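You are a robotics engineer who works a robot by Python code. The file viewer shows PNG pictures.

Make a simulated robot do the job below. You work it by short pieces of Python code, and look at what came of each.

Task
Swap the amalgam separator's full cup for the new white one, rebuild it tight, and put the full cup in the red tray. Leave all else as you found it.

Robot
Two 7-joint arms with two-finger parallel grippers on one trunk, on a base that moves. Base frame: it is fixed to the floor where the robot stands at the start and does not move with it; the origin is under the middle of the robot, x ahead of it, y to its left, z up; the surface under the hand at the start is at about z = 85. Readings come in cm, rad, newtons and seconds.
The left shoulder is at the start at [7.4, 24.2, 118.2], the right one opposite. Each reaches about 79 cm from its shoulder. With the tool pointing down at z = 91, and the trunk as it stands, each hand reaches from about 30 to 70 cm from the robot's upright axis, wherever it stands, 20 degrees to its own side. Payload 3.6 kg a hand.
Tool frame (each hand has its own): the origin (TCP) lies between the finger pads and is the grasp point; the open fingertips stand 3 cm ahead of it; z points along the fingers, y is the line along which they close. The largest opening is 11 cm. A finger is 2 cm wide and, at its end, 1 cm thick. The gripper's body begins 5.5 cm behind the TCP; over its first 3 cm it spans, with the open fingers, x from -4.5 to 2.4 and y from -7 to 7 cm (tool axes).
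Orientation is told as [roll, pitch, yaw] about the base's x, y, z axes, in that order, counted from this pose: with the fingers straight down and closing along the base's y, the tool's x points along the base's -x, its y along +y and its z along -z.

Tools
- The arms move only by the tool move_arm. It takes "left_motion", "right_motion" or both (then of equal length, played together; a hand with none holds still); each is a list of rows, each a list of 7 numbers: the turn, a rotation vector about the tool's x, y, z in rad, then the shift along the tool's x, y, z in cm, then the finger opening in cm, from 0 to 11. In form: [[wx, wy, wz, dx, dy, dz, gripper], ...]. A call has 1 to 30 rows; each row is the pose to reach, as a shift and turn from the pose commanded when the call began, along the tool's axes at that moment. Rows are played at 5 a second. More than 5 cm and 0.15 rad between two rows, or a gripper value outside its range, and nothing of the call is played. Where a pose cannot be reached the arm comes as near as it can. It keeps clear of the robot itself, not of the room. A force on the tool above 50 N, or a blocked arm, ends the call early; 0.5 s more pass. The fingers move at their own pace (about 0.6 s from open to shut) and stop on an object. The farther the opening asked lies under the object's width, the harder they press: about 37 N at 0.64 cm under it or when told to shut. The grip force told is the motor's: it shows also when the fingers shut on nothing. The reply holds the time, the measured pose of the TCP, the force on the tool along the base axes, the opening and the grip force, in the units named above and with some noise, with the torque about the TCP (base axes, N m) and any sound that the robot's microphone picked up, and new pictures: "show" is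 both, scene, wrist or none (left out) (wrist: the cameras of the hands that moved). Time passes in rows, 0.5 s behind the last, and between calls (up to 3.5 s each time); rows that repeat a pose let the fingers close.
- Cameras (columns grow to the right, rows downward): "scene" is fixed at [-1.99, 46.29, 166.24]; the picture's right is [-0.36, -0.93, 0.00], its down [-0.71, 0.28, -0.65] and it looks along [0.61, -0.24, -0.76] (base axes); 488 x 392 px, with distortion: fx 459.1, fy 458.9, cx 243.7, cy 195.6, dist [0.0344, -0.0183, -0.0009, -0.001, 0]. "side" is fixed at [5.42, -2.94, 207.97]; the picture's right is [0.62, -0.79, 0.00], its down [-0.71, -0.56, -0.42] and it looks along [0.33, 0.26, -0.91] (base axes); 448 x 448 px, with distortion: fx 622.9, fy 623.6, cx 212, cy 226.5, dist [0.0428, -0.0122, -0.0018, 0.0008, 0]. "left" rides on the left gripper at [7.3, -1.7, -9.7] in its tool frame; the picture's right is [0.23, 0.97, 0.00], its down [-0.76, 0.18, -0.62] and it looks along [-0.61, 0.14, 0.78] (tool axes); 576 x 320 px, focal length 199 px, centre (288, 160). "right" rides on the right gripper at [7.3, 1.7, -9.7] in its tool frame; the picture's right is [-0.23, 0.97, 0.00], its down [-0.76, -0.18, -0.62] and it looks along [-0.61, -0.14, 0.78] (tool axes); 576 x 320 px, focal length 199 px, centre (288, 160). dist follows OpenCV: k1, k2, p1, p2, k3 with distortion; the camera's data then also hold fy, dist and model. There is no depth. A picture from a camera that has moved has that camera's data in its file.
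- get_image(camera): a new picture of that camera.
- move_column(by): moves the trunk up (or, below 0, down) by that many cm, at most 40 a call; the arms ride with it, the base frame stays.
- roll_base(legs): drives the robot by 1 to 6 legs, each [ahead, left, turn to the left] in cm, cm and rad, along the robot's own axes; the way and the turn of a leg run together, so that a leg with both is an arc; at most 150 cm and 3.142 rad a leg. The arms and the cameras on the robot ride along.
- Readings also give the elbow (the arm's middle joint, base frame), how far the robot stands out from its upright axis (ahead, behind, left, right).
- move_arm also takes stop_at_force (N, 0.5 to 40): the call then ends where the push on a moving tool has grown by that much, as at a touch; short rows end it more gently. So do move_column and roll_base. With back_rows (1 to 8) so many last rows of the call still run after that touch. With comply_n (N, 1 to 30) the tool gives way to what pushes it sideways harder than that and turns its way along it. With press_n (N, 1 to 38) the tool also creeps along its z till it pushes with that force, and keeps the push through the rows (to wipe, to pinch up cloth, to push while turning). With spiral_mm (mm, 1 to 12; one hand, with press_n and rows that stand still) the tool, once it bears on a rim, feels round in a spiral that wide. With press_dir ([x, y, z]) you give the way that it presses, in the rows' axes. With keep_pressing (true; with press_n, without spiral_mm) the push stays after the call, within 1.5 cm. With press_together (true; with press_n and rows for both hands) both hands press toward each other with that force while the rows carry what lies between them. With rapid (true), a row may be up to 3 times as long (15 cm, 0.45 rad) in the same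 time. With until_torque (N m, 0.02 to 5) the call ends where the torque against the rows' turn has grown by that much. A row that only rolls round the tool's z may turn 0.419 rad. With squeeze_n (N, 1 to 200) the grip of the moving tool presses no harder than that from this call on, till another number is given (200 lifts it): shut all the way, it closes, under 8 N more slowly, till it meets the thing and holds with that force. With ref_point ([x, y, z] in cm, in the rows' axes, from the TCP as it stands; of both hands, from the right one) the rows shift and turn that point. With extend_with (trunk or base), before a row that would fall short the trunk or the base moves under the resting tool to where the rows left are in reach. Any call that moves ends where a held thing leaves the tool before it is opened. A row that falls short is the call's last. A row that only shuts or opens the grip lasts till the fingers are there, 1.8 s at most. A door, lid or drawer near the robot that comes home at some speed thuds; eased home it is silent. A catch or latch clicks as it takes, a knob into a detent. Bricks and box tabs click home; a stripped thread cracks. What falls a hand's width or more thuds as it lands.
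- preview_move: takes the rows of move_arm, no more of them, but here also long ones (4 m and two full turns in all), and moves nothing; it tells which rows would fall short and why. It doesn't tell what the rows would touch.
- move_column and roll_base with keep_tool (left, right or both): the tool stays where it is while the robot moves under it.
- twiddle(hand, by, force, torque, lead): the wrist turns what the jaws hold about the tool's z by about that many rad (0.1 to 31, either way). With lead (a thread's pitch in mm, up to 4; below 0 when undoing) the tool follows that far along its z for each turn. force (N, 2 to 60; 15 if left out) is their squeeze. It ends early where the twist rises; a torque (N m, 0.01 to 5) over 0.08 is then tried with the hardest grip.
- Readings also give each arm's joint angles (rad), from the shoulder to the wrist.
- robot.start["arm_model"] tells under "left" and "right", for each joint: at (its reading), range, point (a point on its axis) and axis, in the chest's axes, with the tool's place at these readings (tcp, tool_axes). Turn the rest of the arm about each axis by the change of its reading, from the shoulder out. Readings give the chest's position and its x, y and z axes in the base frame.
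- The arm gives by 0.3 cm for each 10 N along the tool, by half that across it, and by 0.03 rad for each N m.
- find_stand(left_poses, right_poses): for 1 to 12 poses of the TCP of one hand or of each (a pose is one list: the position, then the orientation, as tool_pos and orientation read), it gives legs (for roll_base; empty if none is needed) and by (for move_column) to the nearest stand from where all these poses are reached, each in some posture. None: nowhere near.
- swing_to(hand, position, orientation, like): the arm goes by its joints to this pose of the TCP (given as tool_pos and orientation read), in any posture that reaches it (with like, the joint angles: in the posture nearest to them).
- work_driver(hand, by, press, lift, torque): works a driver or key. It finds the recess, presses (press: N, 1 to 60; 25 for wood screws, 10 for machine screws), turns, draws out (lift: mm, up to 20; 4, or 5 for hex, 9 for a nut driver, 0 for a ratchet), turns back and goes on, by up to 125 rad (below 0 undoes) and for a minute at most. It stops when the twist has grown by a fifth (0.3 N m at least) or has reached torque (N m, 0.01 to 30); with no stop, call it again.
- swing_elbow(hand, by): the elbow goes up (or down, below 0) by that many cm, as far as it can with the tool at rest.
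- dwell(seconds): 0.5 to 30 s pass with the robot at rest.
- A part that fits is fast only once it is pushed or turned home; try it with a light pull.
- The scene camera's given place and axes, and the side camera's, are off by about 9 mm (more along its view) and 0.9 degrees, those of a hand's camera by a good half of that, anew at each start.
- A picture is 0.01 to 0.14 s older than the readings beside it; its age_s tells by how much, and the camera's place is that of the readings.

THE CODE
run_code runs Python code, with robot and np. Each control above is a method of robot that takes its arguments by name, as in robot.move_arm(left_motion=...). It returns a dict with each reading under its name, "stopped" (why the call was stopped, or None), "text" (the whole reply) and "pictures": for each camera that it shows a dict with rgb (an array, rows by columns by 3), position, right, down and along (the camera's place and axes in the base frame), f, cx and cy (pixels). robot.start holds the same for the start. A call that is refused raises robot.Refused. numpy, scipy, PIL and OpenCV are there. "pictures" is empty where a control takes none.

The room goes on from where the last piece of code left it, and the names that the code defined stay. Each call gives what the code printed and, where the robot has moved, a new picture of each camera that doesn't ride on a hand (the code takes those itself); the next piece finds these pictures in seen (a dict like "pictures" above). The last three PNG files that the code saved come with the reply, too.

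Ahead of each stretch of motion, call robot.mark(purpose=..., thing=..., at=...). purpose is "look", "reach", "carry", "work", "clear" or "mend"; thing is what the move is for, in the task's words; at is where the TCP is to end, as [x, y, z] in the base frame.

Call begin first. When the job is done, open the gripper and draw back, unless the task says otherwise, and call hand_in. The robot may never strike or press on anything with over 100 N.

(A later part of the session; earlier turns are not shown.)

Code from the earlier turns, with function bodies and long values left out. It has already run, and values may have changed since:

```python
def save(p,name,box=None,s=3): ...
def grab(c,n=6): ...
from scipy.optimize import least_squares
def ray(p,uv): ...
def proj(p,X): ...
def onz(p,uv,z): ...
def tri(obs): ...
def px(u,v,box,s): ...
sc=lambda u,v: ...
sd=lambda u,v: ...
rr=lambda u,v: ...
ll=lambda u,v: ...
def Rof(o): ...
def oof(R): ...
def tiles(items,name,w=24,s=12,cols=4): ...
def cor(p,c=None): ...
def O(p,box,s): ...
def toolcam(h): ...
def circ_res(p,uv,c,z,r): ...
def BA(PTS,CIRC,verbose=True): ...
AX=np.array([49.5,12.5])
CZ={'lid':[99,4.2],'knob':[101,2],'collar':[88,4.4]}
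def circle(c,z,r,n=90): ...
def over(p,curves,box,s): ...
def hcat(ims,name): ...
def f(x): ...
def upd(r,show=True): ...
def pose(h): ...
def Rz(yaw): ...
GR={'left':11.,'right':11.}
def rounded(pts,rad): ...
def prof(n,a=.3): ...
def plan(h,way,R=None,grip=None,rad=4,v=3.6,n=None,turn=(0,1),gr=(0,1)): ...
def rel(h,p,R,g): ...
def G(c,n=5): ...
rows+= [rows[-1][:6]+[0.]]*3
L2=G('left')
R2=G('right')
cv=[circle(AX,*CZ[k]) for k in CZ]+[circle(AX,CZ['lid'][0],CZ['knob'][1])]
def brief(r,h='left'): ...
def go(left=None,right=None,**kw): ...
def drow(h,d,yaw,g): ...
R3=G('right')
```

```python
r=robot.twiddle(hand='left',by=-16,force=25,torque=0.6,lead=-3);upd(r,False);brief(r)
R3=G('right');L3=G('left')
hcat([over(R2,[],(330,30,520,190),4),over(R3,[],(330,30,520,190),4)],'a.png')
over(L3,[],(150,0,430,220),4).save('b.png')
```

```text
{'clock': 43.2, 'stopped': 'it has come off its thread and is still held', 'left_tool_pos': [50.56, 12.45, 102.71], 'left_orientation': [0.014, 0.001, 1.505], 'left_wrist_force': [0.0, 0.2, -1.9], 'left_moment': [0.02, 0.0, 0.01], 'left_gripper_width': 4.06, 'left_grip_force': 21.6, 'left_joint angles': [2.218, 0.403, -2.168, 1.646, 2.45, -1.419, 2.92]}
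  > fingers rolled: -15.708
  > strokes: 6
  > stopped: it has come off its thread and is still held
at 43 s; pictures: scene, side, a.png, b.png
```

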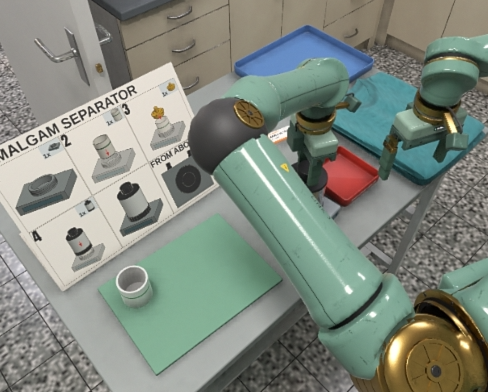

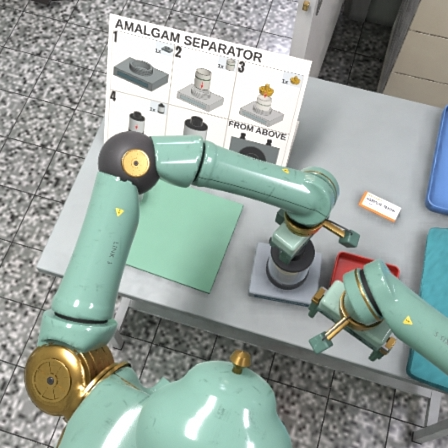

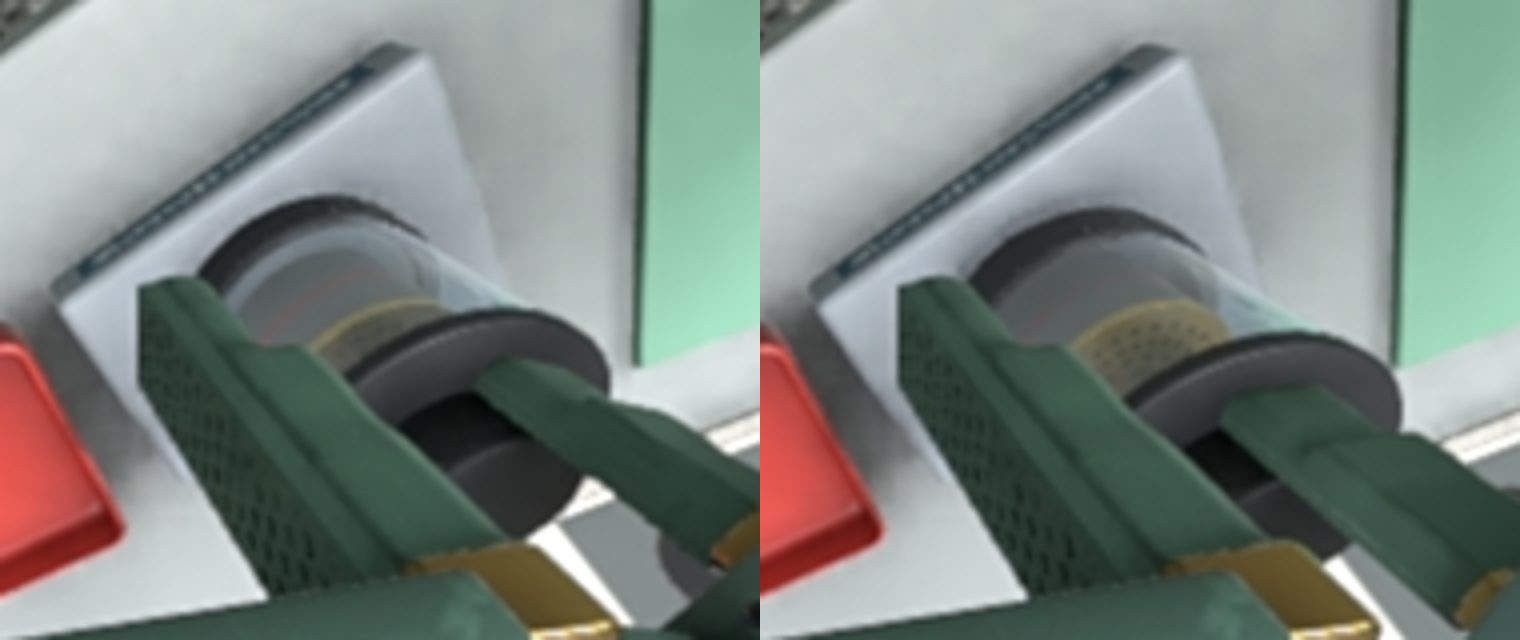

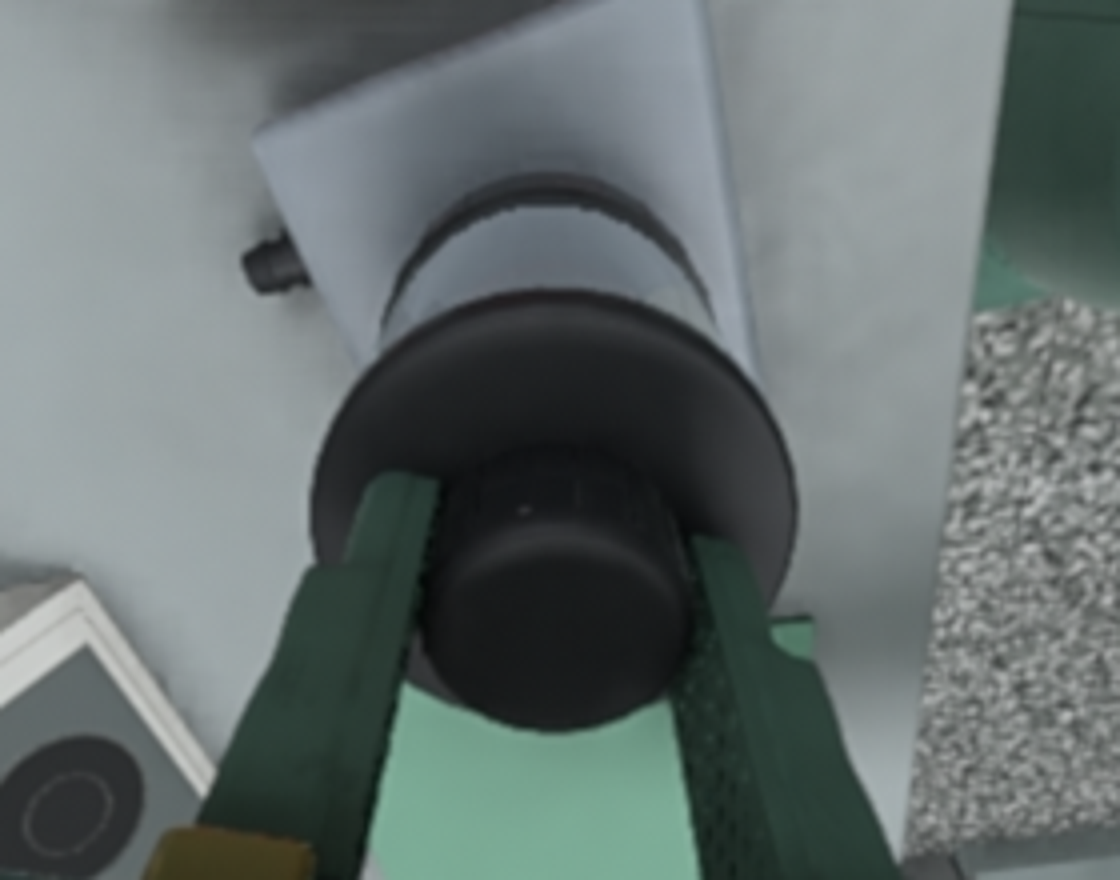

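```python
GR['left']=0.
robot.mark(purpose='carry',thing="amalgam separator's cover",at=[41,31,98.7])
rows=plan('left',[[50.42,12.45,116],[41,31,113],[41,31,99.5]],Rz(0),0,rad=[4,8],turn=(.2,.95))
print(len(rows),robot.preview_move(left_motion=rows)['text'])
r=go(left=rows,squeeze_n=30)
L4=G('left');R4=G('right');SC4=G('scene');SD4=G('side')
over(R4,[],(350,50,500,180),8).save('a.png')
hcat([over(SC4,[],(265,160,345,255),8),over(SD4,[],(245,225,330,310),9)],'b.png')
over(L4,[],(150,0,430,220),4).save('c.png')
```

```text
21 every row is in reach
{'clock': 47.7, 'stopped': None, 'left_tool_pos': [40.9, 31.01, 99.47], 'left_orientation': [0.001, 0.001, 0.004], 'left_wrist_force': [-0.3, -0.1, -1.8], 'left_moment': [0.03, 0.0, -0.01], 'left_gripper_width': 4.07, 'left_grip_force': 29.2, 'left_joint angles': [2.011, 1.182, -1.908, 2.126, 2.173, -1.758, 1.471]}
  > left joints allow a turn about the tool's z of: [5.061, -1.571]
at 48 s; pictures: scene, side, a.png, b.png, c.png
```

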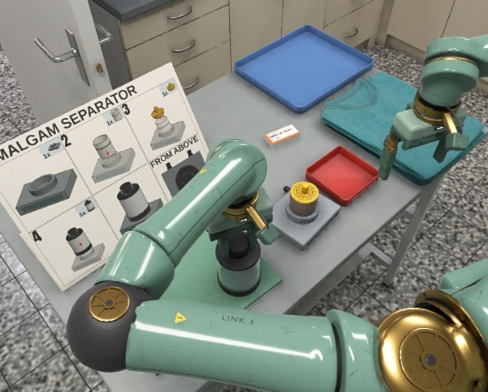

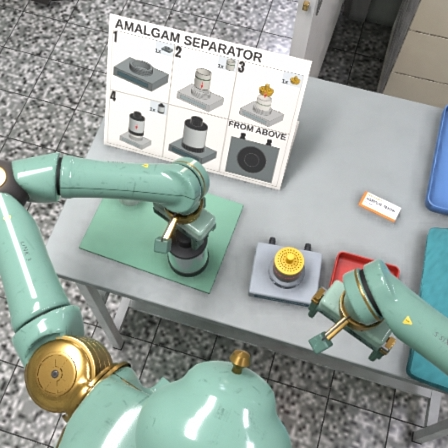

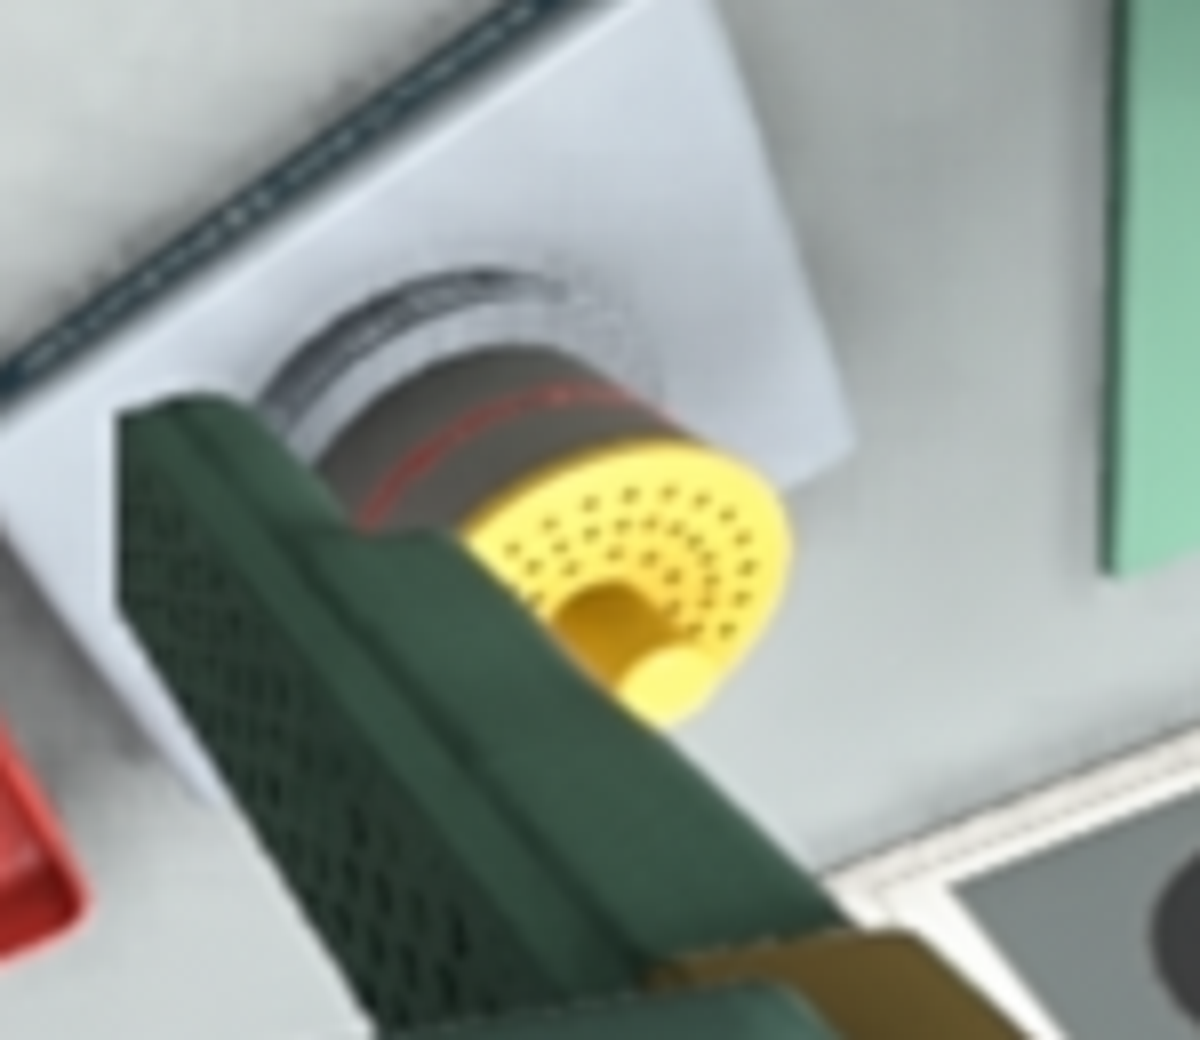

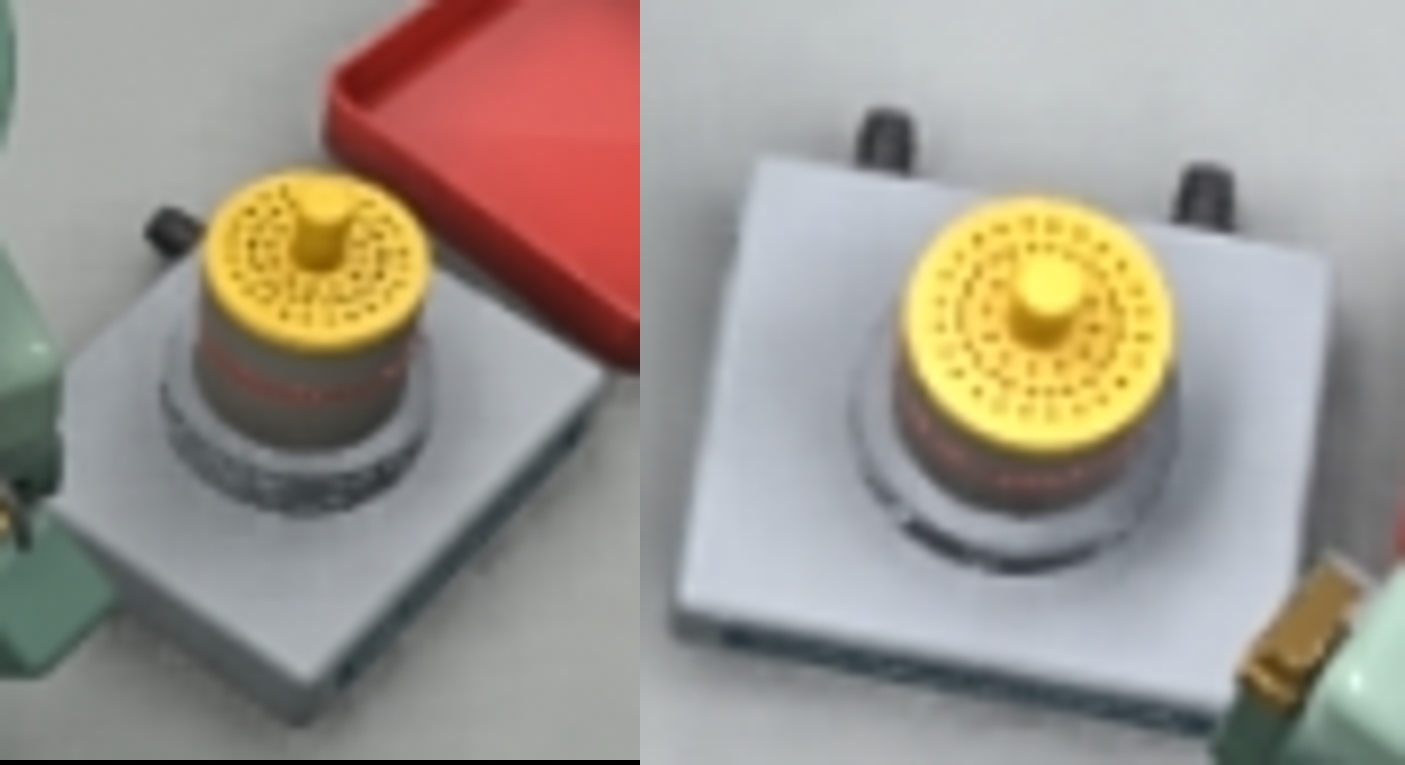

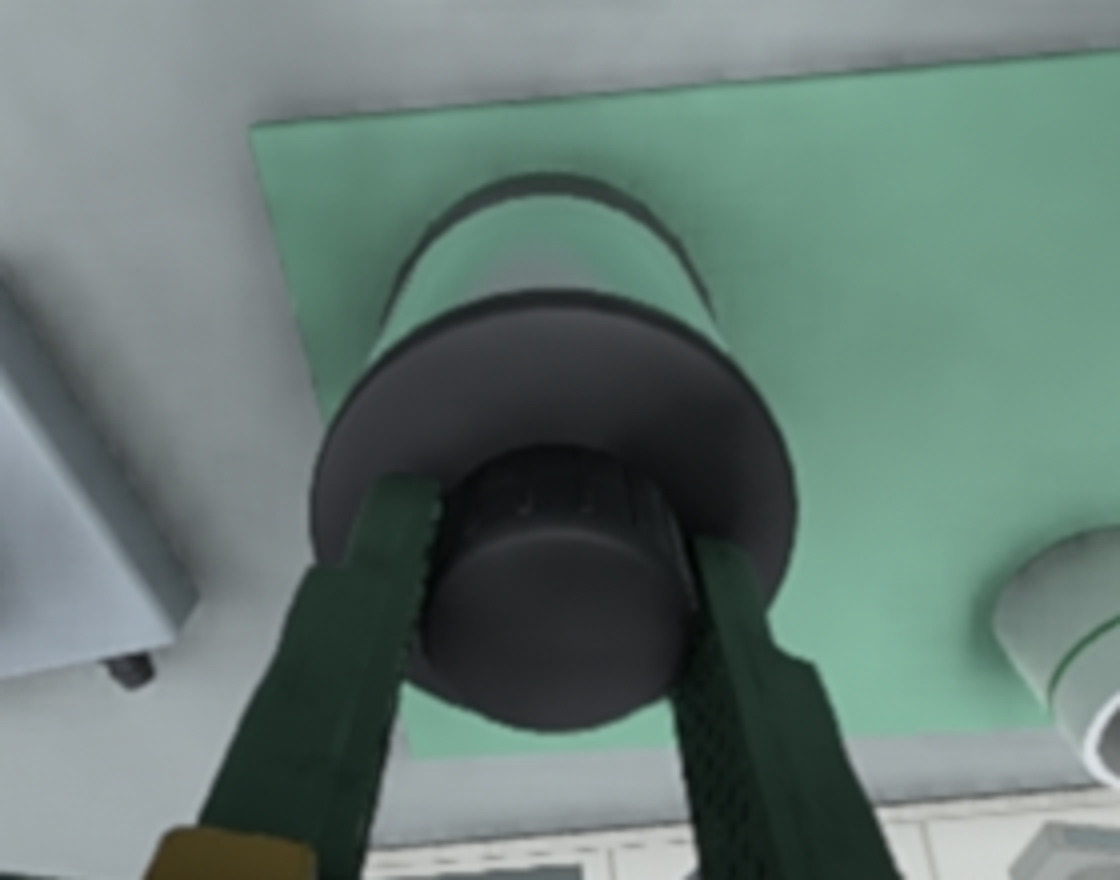

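```python
r=go(left=[drow('left',[0,0,-d],0,0) for d in np.arange(.2,1.61,.2)],stop_at_force=2.5)
r8=O(R4,(350,50),8);s8=O(SC4,(265,160),8);d9_=O(SD4,(245,225),9);d9=lambda u,v:d9_(u-640,v)
def fitc(obs,x0):
    s=least_squares(lambda x:[circ_res(cor(p),uv,x[:2],x[2],x[3]) for p,uv in obs],x0);print(s.x,s.fun.round(1));return s.x
disc=fitc([r8(792,545),r8(765,475),r8(660,447),r8(560,475),r8(490,525),r8(765,630),s8(203,258),s8(431,260),s8(315,172),s8(315,342),d9(904,320),d9(1173,322),d9(1040,197),d9(1040,446)],[*AX,94,2.9])
stem=fitc([r8(715,675),r8(680,645),r8(640,660),r8(620,690),r8(670,725),r8(700,708),d9(1048,256),d9(1048,317),d9(1015,287),d9(1081,287),s8(323,178),s8(323,222),s8(296,200),s8(351,200)],[*AX,96,.7])
neck=fitc([r8(290,425),r8(350,355),r8(420,315),r8(500,297),r8(600,305),r8(660,370),s8(165,375),s8(432,375),s8(297,477),s8(210,452),s8(390,450),d9(855,405),d9(1178,415),d9(1015,558),d9(910,520),d9(1125,520)],[*AX,89,3.6])
cv=[circle(c[:2],c[2],c[3]) for c in (disc,stem,neck)]+[circle(stem[:2],disc[2],stem[3])]
over(R4,cv,(350,50,500,180),6).save('a.png')
```

```text
{'clock': 49.0, 'stopped': "stopped in row 4 (left hand): the force on the tool changed by as much as was asked; the commanded pose now lies on the row's line, as far along as the tool got", 'left_tool_pos': [41.01, 30.89, 99.13], 'left_orientation': [0.001, 0.001, 0.006], 'left_wrist_force': [0.1, 0.0, -1.7], 'left_moment': [0.0, 0.01, 0.0], 'left_gripper_width': 4.07, 'left_grip_force': 29.2, 'left_joint angles': [2.0, 1.182, -1.908, 2.124, 2.161, -1.749, 1.468]}
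  > left joints allow a turn about the tool's z of: [4.538, -1.571]
  > stopped in row 4 (left hand): the force on the tool changed by as much as was asked; the commanded pose now lies on the row's line, as far along as the tool got
[50.283 12.518 94.472  2.908] [ 0.3 -0.1 -0.1 -0.1  0.4  0.1 -0.2 -0.2 -0.1  0.2 -0.2  0.1 -0.   0. ]
[50.292 12.499 96.589  0.722] [ 0.5 -0.1 -0.3  0.2 -0.4 -0.3  0.3 -0.2 -0.3  0.5 -0.5  0.3 -0.1  0.2]
[50.294 12.499 89.532  3.644] [ 0.  -0.6 -0.3  0.4 -0.1 -0.1  0.   0.4  0.6 -0.2  1.1  0.1  0.  -0.4 -0.7 -0. ]
at 49 s; pictures: scene, side, a.png
```

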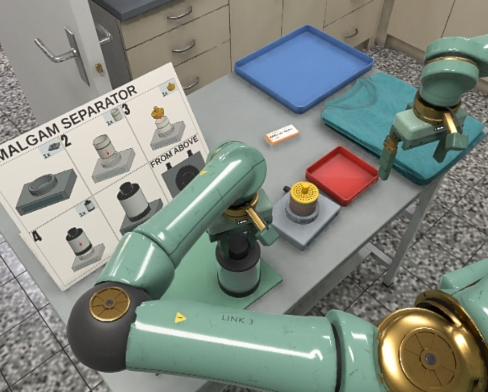

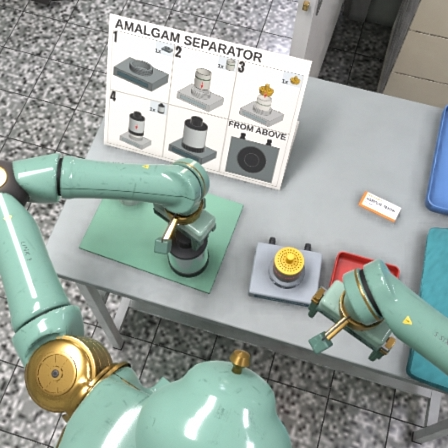

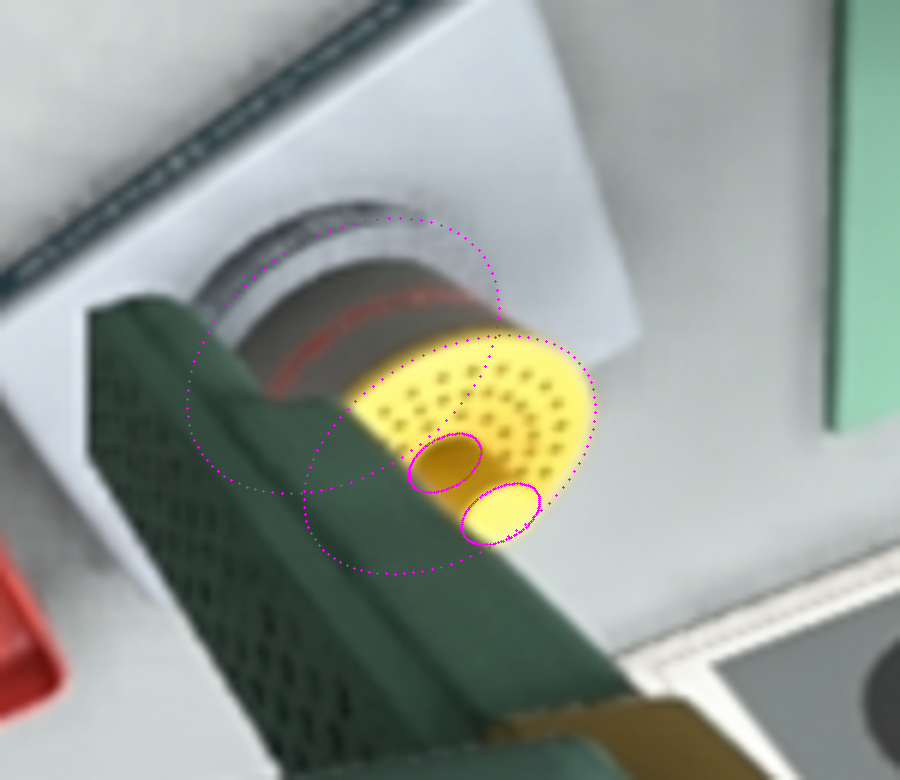

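```python
r=go(left=[drow('left',[0,0,-.15],0,0)])
```

```text
{'clock': 49.5, 'stopped': None, 'left_tool_pos': [40.94, 30.83, 99.01], 'left_orientation': [0.004, -0.002, 0.005], 'left_wrist_force': [0.3, 0.3, 0.3], 'left_moment': [0.09, -0.08, -0.03], 'left_gripper_width': 4.07, 'left_grip_force': 29.6, 'left_joint angles': [2.0, 1.182, -1.908, 2.131, 2.155, -1.749, 1.473]}
  > left joints allow a turn about the tool's z of: [4.538, -1.571]
at 50 s; pictures: scene, side
```

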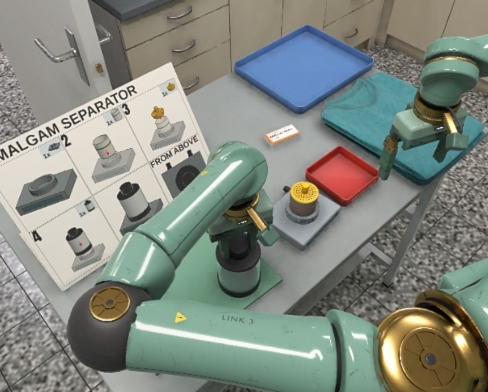

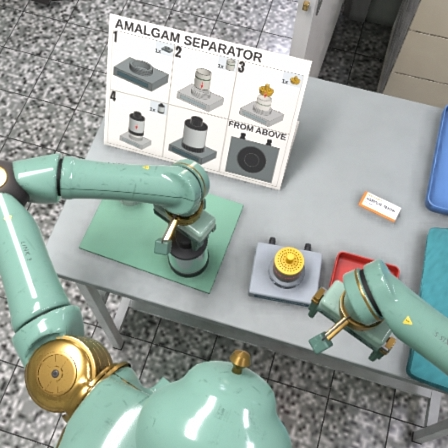

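```python
COVER=np.array([40.96,30.88,98.97])
robot.mark(purpose='clear',thing="amalgam separator's cover",at=[41,30.9,103.5])
r=go(left=[drow('left',[0,0,0],0,6)]+[drow('left',[0,0,z],0,g) for z,g in [(.6,7),(1.8,8),(3.1,8),(4.1,8),(4.5,8)]])
robot.mark(purpose='reach',thing="amalgam separator's yellow sieve",at=[50.33,12.5,97.8])
rows=plan('right',[[50.33,12.5,106],[50.33,12.5,101]],Rz(0),3.5,rad=5)
print(len(rows),robot.preview_move(right_motion=rows)['text'])
r=go(right=rows)
R5=G('right');L5=G('left')
over(R5,cv,(200,40,380,190),6).save('a.png')
over(L5,[circle(COVER[:2],COVER[2]-3.35,4.07),circle(COVER[:2],COVER[2]-1.04,1.95)],(150,0,430,220),4).save('b.png')
```

```text
{'clock': 51.4, 'stopped': None, 'left_tool_pos': [41.01, 31.08, 103.55], 'left_orientation': [0.003, 0.001, 0.005], 'left_wrist_force': [0.0, 0.7, 0.0], 'left_moment': [0.01, -0.01, 0.02], 'left_gripper_width': 7.99, 'left_grip_force': 0.0, 'left_joint angles': [2.107, 1.182, -1.88, 2.115, 2.318, -1.871, 1.508]}
  > left joints allow a turn about the tool's z of: [5.236, -1.571]
9 every row is in reach
{'clock': 54.5, 'stopped': None, 'right_tool_pos': [50.28, 12.44, 101.19], 'right_orientation': [0.001, -0.001, -0.001], 'right_wrist_force': [0.0, -0.6, -0.1], 'right_moment': [-0.02, -0.03, 0.0], 'right_gripper_width': 3.41, 'right_grip_force': 0.0, 'right_joint angles': [1.906, -0.288, -1.834, 0.908, -1.763, 1.728, -2.52]}
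  > right joints allow a turn about the tool's z of: [5.76, -0.349]
at 55 s; pictures: scene, side, a.png, b.png
```

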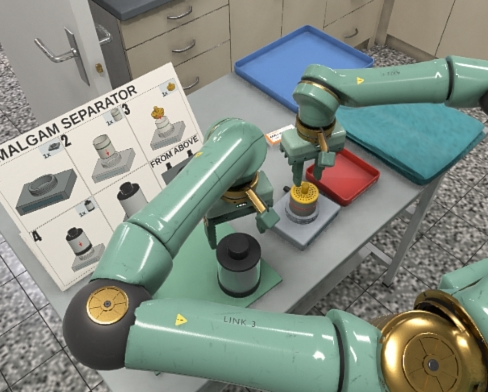

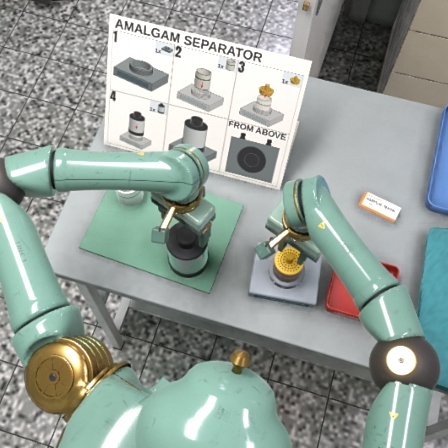

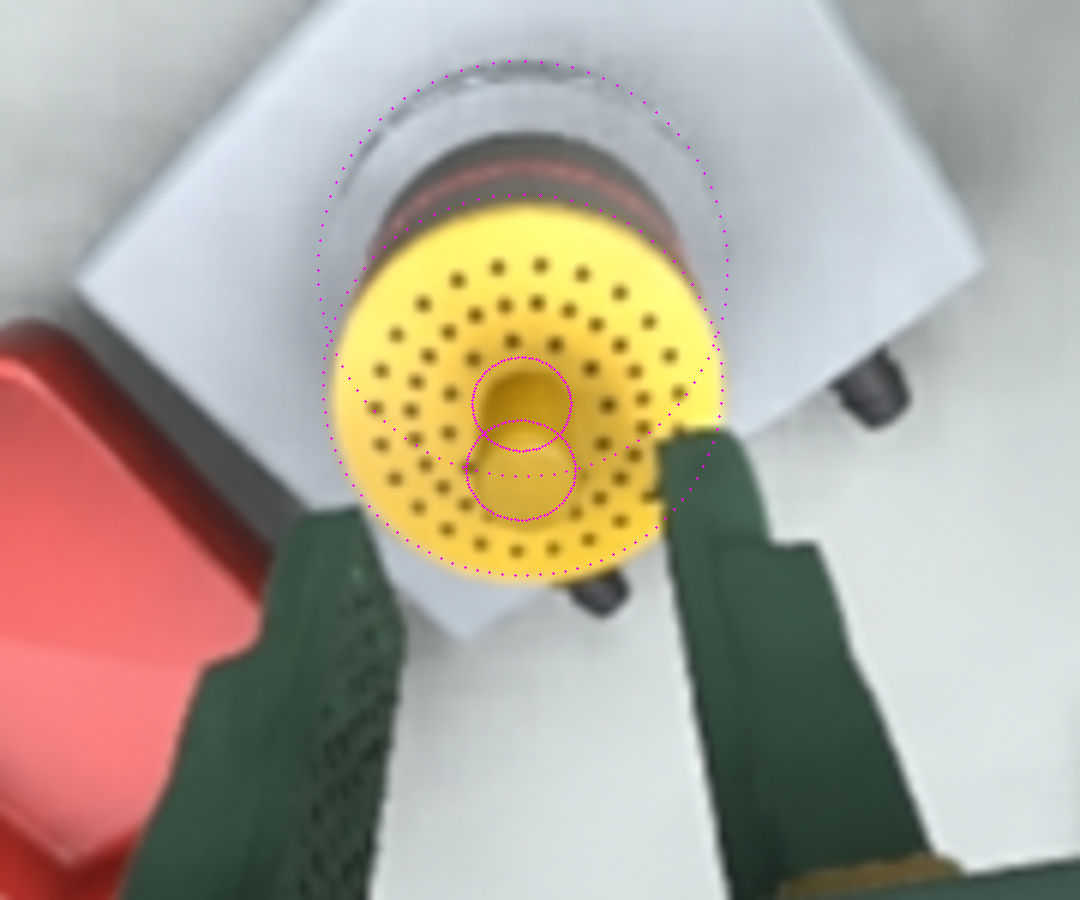

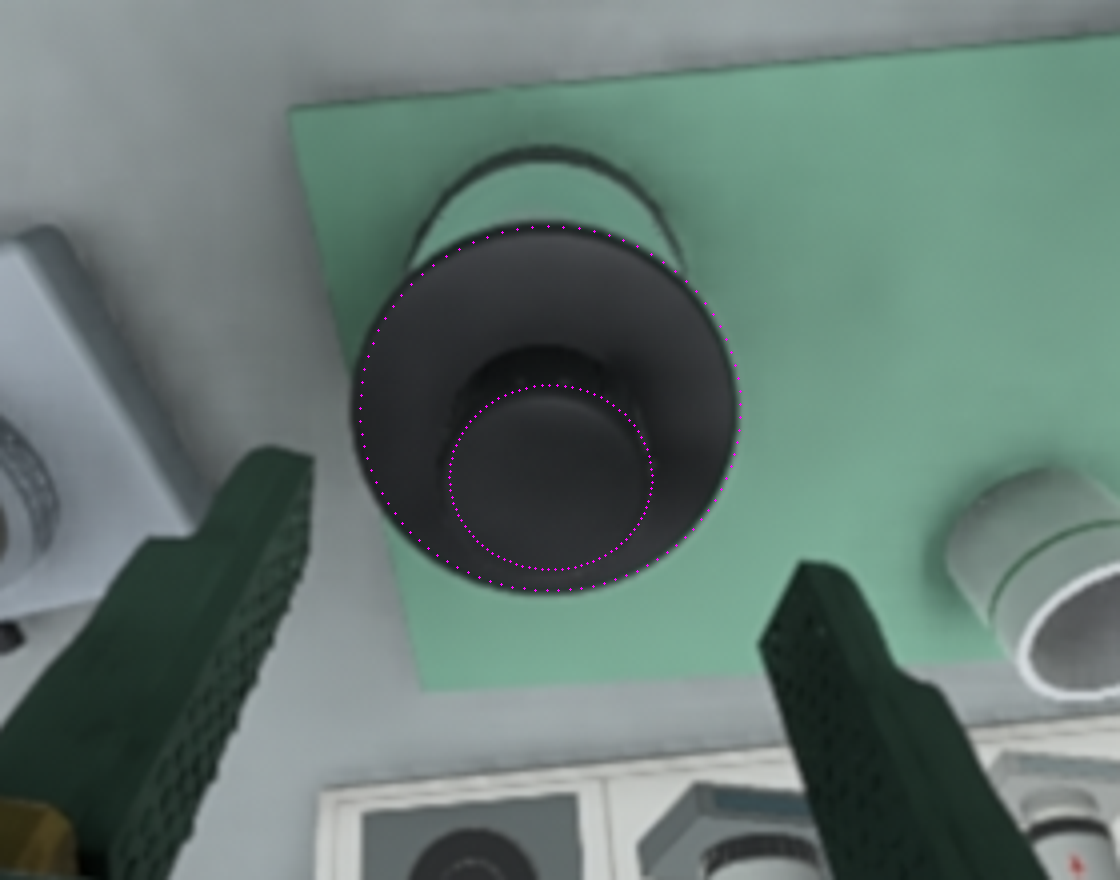

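```python
q=O(R5,(200,40),6)
def fitxy(obs,z,r,x0):
    s=least_squares(lambda x:[circ_res(cor(p),uv,x[:2],z,x[2]) for p,uv in obs],[x0[0],x0[1],r]);print(s.x,s.fun.round(1));return s.x
d2=fitxy([q(333,395),q(726,395),q(529,206),q(525,586),q(390,262),q(668,260),q(392,532)],94.47,2.9,AX)
rows=plan('right',[[d2[0]-.02,d2[1]-.02,97.85]],Rz(0),2.6,v=1.6)
rows+=[rows[-1][:6]+[0.]]*3
r=go(right=rows,squeeze_n=15)
R6=G('right')
over(R6,cv,(200,40,380,190),6).save('a.png')
```

```text
[50.464 12.575  2.91 ] [ 0.3  0.4 -0.3 -0.3  0.  -0.1 -0.1]
{'clock': 56.8, 'stopped': None, 'right_tool_pos': [50.48, 12.6, 97.82], 'right_orientation': [-0.003, 0.004, -0.003], 'right_wrist_force': [0.3, 0.0, -0.3], 'right_mean force': [0.79, -0.64, -0.46], 'right_moment': [-0.02, 0.01, 0.0], 'right_gripper_width': 1.37, 'right_grip_force': 12.7, 'right_joint angles': [1.838, -0.307, -1.862, 0.876, -1.777, 1.679, -2.508]}
  > right joints allow a turn about the tool's z of: [5.76, -0.524]
at 57 s; pictures: scene, side, a.png
```

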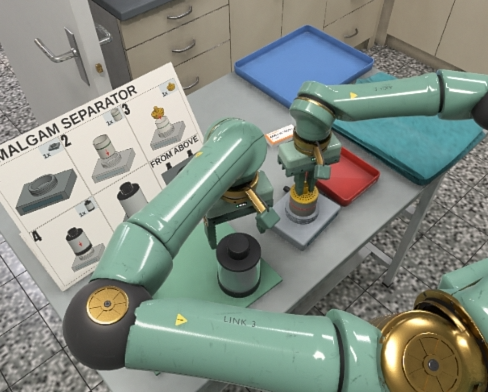

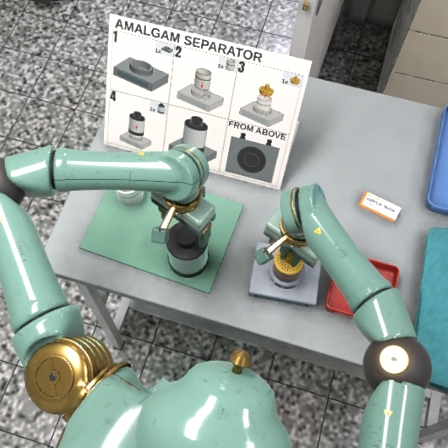

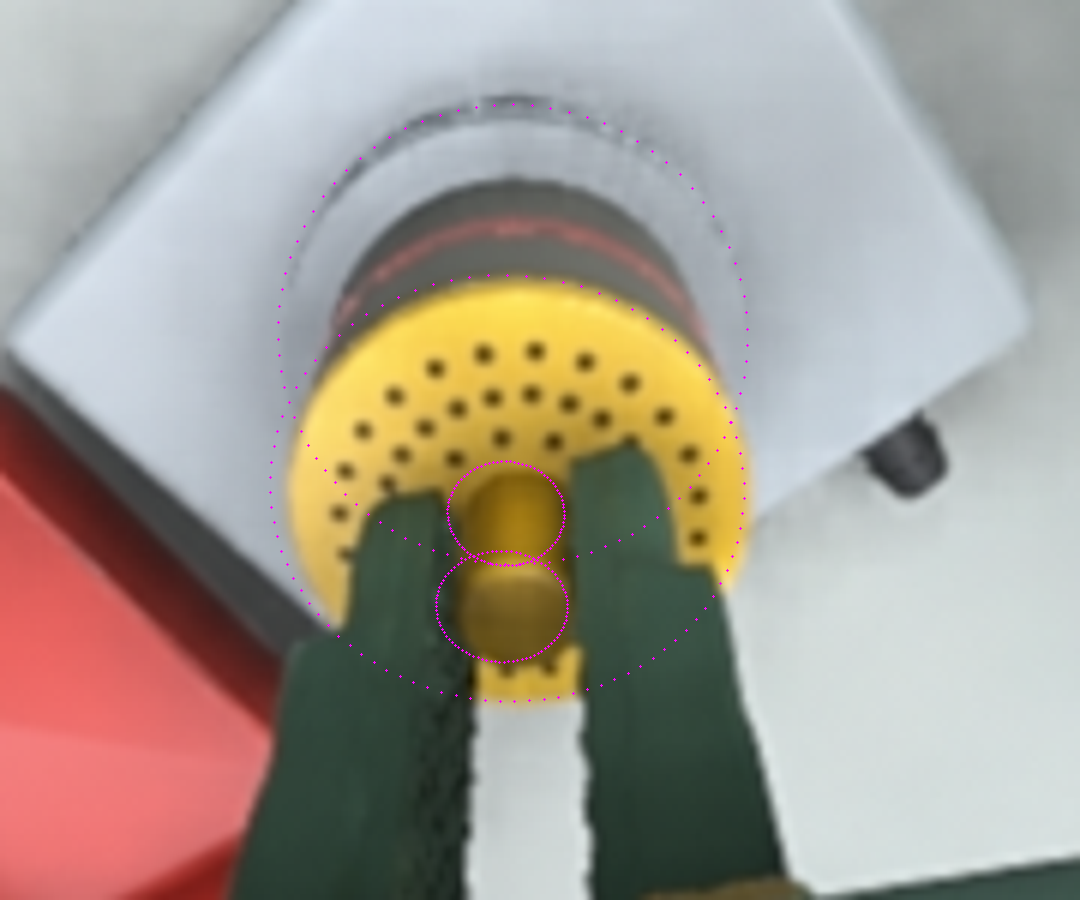

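```python
SIEVE=np.array([50.47,12.57,97.82])
robot.mark(purpose='carry',thing="amalgam separator's yellow sieve",at=[54,-23,105])
r=go(right=[drow('right',[0,0,z],0,0) for z in (.3,.8,1.6,2.7,3.9,5)])
R7=G('right');L7=G('left');SC7=G('scene')
hcat([over(R7,[],(200,40,380,190),4),over(SC7,[],(265,140,345,255),6)],'a.png')
over(L7,[],(0,60,200,220),5).save('b.png')
```

```text
{'clock': 58.5, 'stopped': None, 'right_tool_pos': [50.34, 12.66, 102.79], 'right_orientation': [-0.001, 0.004, -0.003], 'right_wrist_force': [0.0, -0.9, 0.0], 'right_moment': [0.0, 0.02, 0.04], 'right_gripper_width': 1.37, 'right_grip_force': 12.5, 'right_joint angles': [1.939, -0.3, -1.833, 0.88, -1.74, 1.761, -2.552]}
  > right joints allow a turn about the tool's z of: [5.76, -0.349]
at 58 s; pictures: scene, side, a.png, b.png
```

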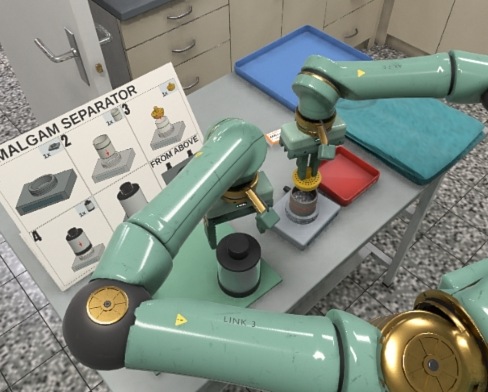

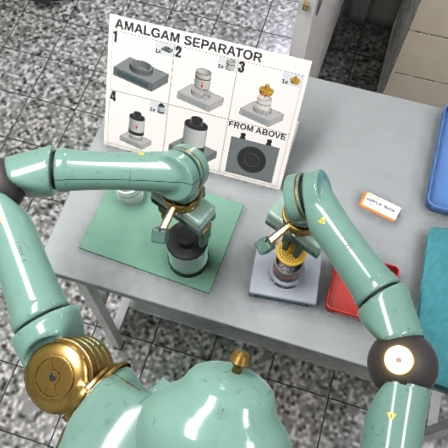

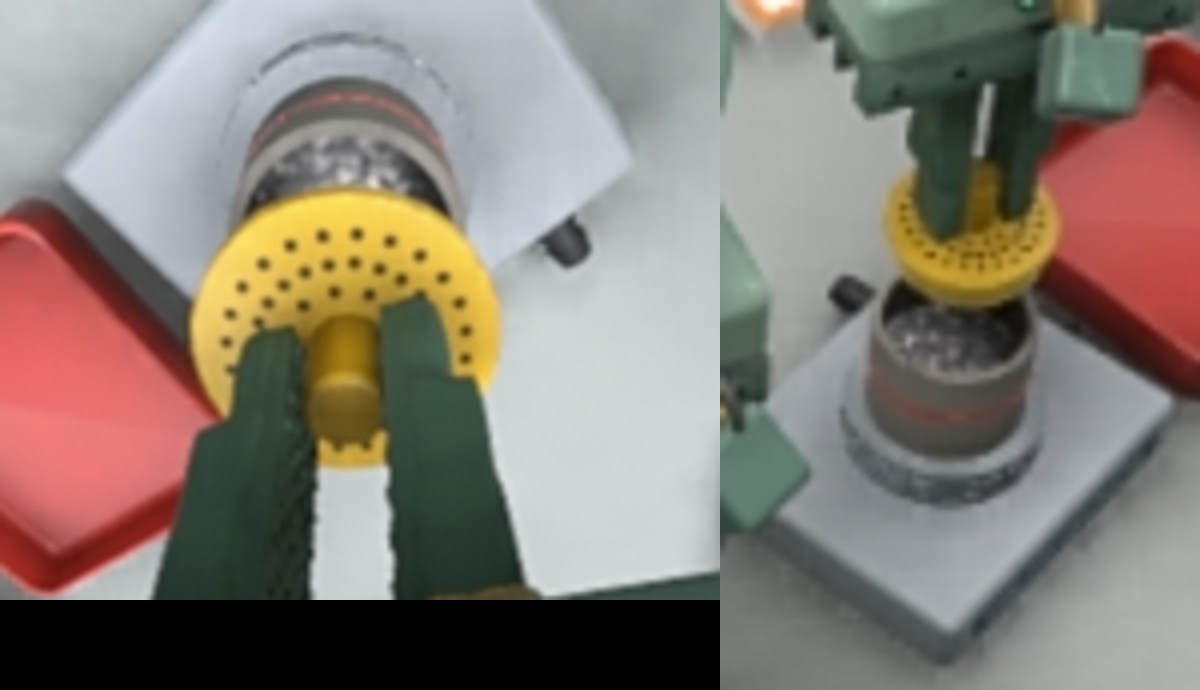

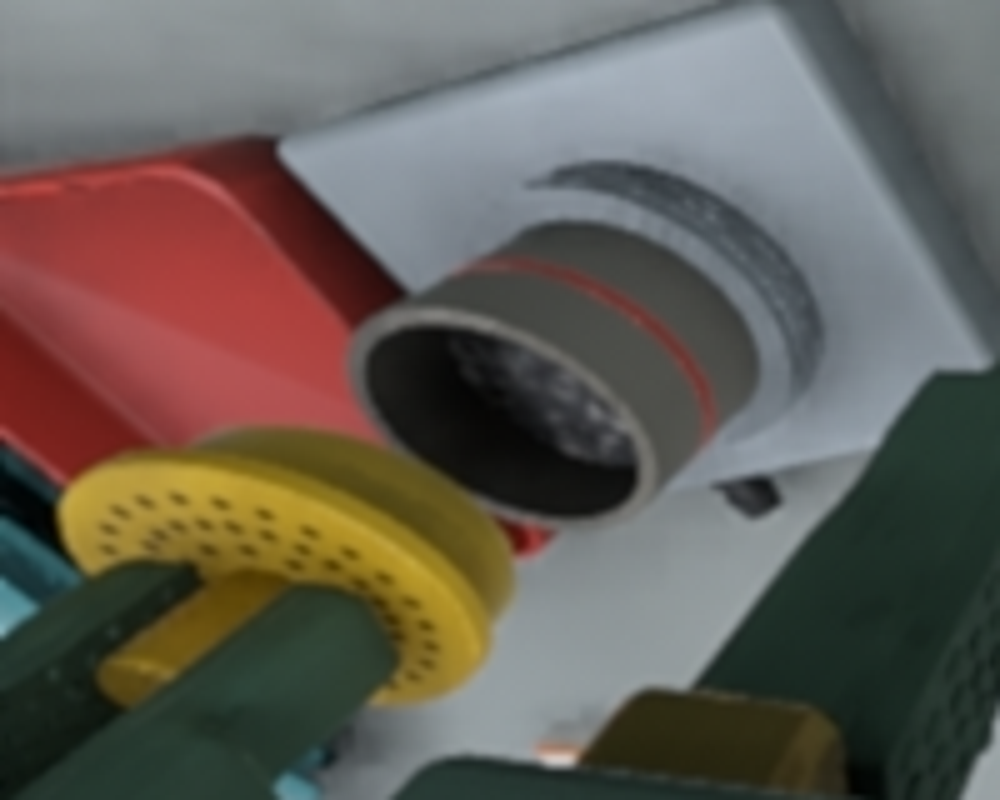

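```python
q=O(L7,(0,60),5);q2_=O(SC7,(265,140),6);q2=lambda u,v:q2_(u-720,v)
oldrim=[q(350,370),q(375,320),q(440,305),q(520,330),q(600,385),q(657,470),q(635,515),q(575,529),q(390,440)]
OLD=fitc(oldrim+[q2(872,325),q2(1039,330),q2(955,382)],[*AX,94,2.9])
robot.mark(purpose='reach',thing="full cup",at=[50.4,12.46,93.7])
rr_=plan('right',[[52,-23,104]],Rz(0),0,n=15)
rl=plan('left',[[50.4,12.46,104],[50.4,12.46,99]],Rz(-.3),8,rad=4,n=15)
print(robot.preview_move(left_motion=rl,right_motion=rr_)['text'])
r=go(left=rl,right=rr_)
L8=G('left')
over(L8,[circle([50.41,12.45],OLD[2],OLD[3])],(190,30,390,190),6).save('a.png')
```

```text
[50.521 12.413 93.832  2.864] [ 0.   0.1 -0.7  0.1  0.9 -0.2 -0.1 -0.   0.3 -0.3 -0.2  0.1]
every row is in reach
{'clock': 62.0, 'stopped': None, 'left_tool_pos': [50.42, 12.31, 99.07], 'left_orientation': [-0.002, -0.001, -0.3], 'left_wrist_force': [0.1, -0.1, -0.1], 'left_moment': [0.0, -0.02, 0.0], 'left_gripper_width': 7.99, 'left_grip_force': 0.0, 'left_joint angles': [1.868, 0.515, -1.784, 1.674, 2.203, -1.698, 1.354]}
  > left joints allow a turn about the tool's z of: [4.887, -2.094]
  > right joints allow a turn about the tool's z of: [6.283, -0.175]
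{'clock': 62.0, 'stopped': None, 'right_tool_pos': [52.22, -23.16, 103.9], 'right_orientation': [0.004, 0.002, 0.005], 'right_wrist_force': [1.0, 0.1, 0.0], 'right_moment': [0.03, -0.03, 0.01], 'right_gripper_width': 1.37, 'right_grip_force': 13.1, 'right_joint angles': [2.094, 0.721, -1.962, 1.641, -1.815, 1.702, -2.822]}
  > left joints allow a turn about the tool's z of: [4.887, -2.094]
  > right joints allow a turn about the tool's z of: [6.283, -0.175]
at 62 s; pictures: scene, side, a.png
```

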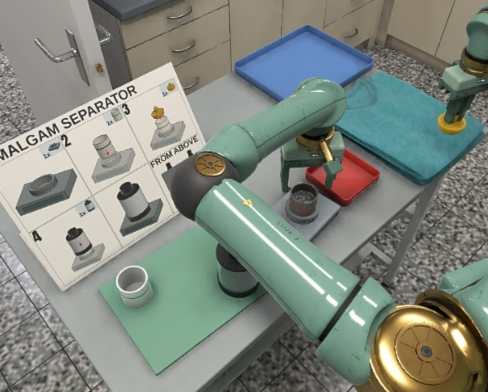

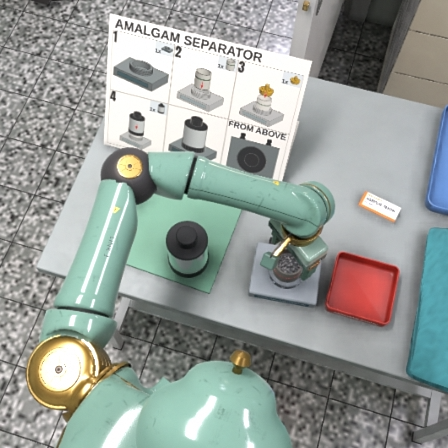

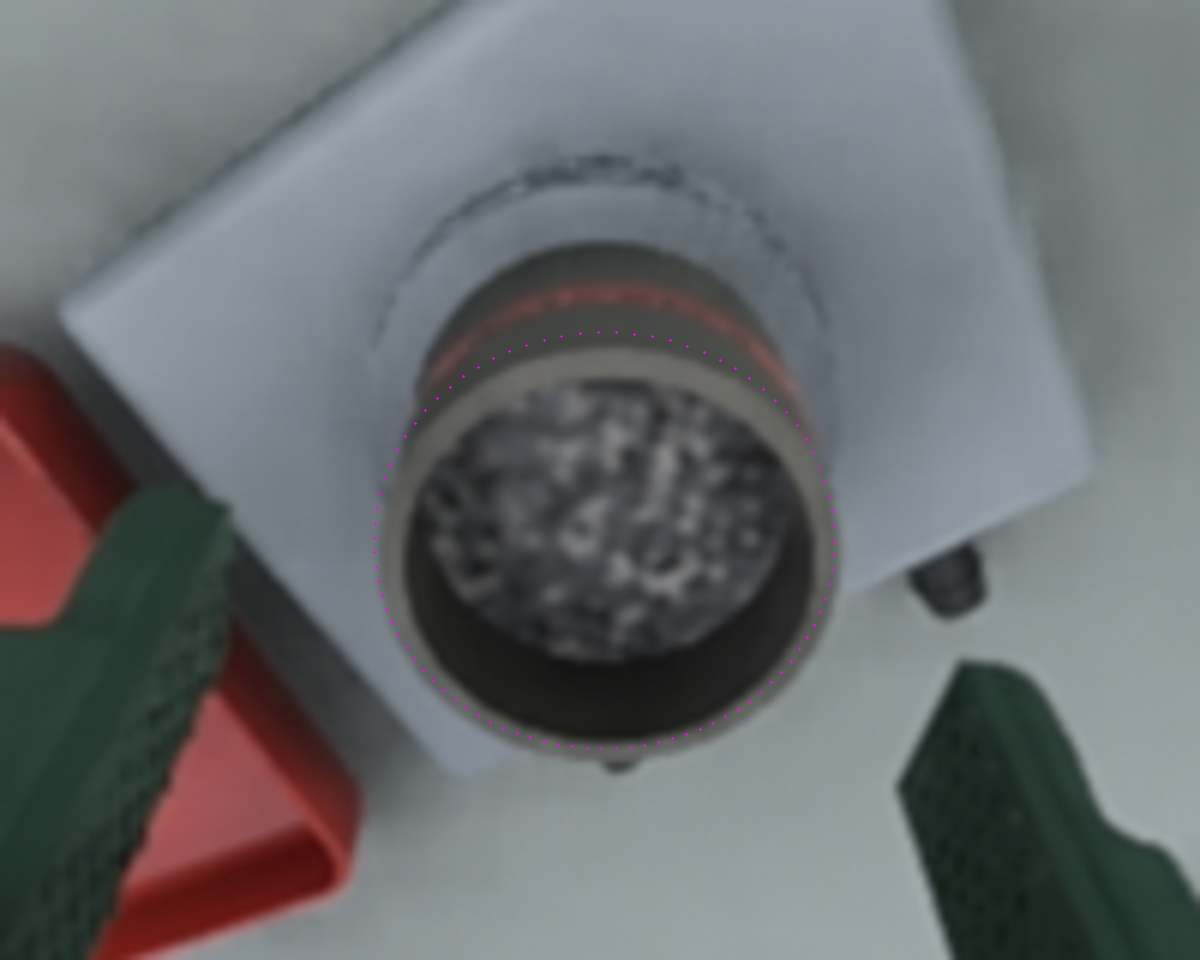

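```python
q=O(L8,(190,30),6)
o8=[q(378,555),q(841,555),q(610,346),q(610,762),q(445,408),q(772,408),q(447,703),q(775,700)]
OLD=fitc(oldrim+o8,[*AX,94,2.9])
c8=fitxy(o8,94.05,2.85,AX)
SD8=G('side');over(SD8,[circle([57.4,-1.5],85.5,2.9)],(315,240,415,340),8).save('b.png')
rows=plan('left',[[(c8[0]+50.41)/2,(c8[1]+12.45)/2,93.6]],Rz(-.3),7.2,v=2)
rows+=[rows[-1][:6]+[0.]]*3
r=go(left=rows,squeeze_n=20)
L9=G('left')
over(L9,[circle([50.41,12.45],94.05,OLD[3])],(170,30,410,240),5).save('a.png')
```

```text
[50.527 12.486 93.912  2.873] [ 0.  -0.4 -1.2 -0.3  0.7  0.2  0.7  0.6  0.7  0.1 -0.4  0.3 -0.5  0.2  0.4 -0.2 -0.8]
[50.492 12.501  2.858] [ 0.1 -0.  -0.1  0.  -0.1  0.3  0.1 -0.2]
{'clock': 64.6, 'stopped': None, 'left_tool_pos': [50.5, 12.61, 93.39], 'left_orientation': [0.0, -0.003, -0.3], 'left_wrist_force': [0.0, -0.8, -0.6], 'left_mean force': [-0.07, -0.28, 0.27], 'left_moment': [-0.02, -0.02, -0.02], 'left_gripper_width': 5.6, 'left_grip_force': 18.2, 'left_joint angles': [1.754, 0.511, -1.805, 1.656, 2.059, -1.613, 1.323]}
  > left joints allow a turn about the tool's z of: [4.887, -2.094]
at 65 s; pictures: scene, side, b.png, a.png
```

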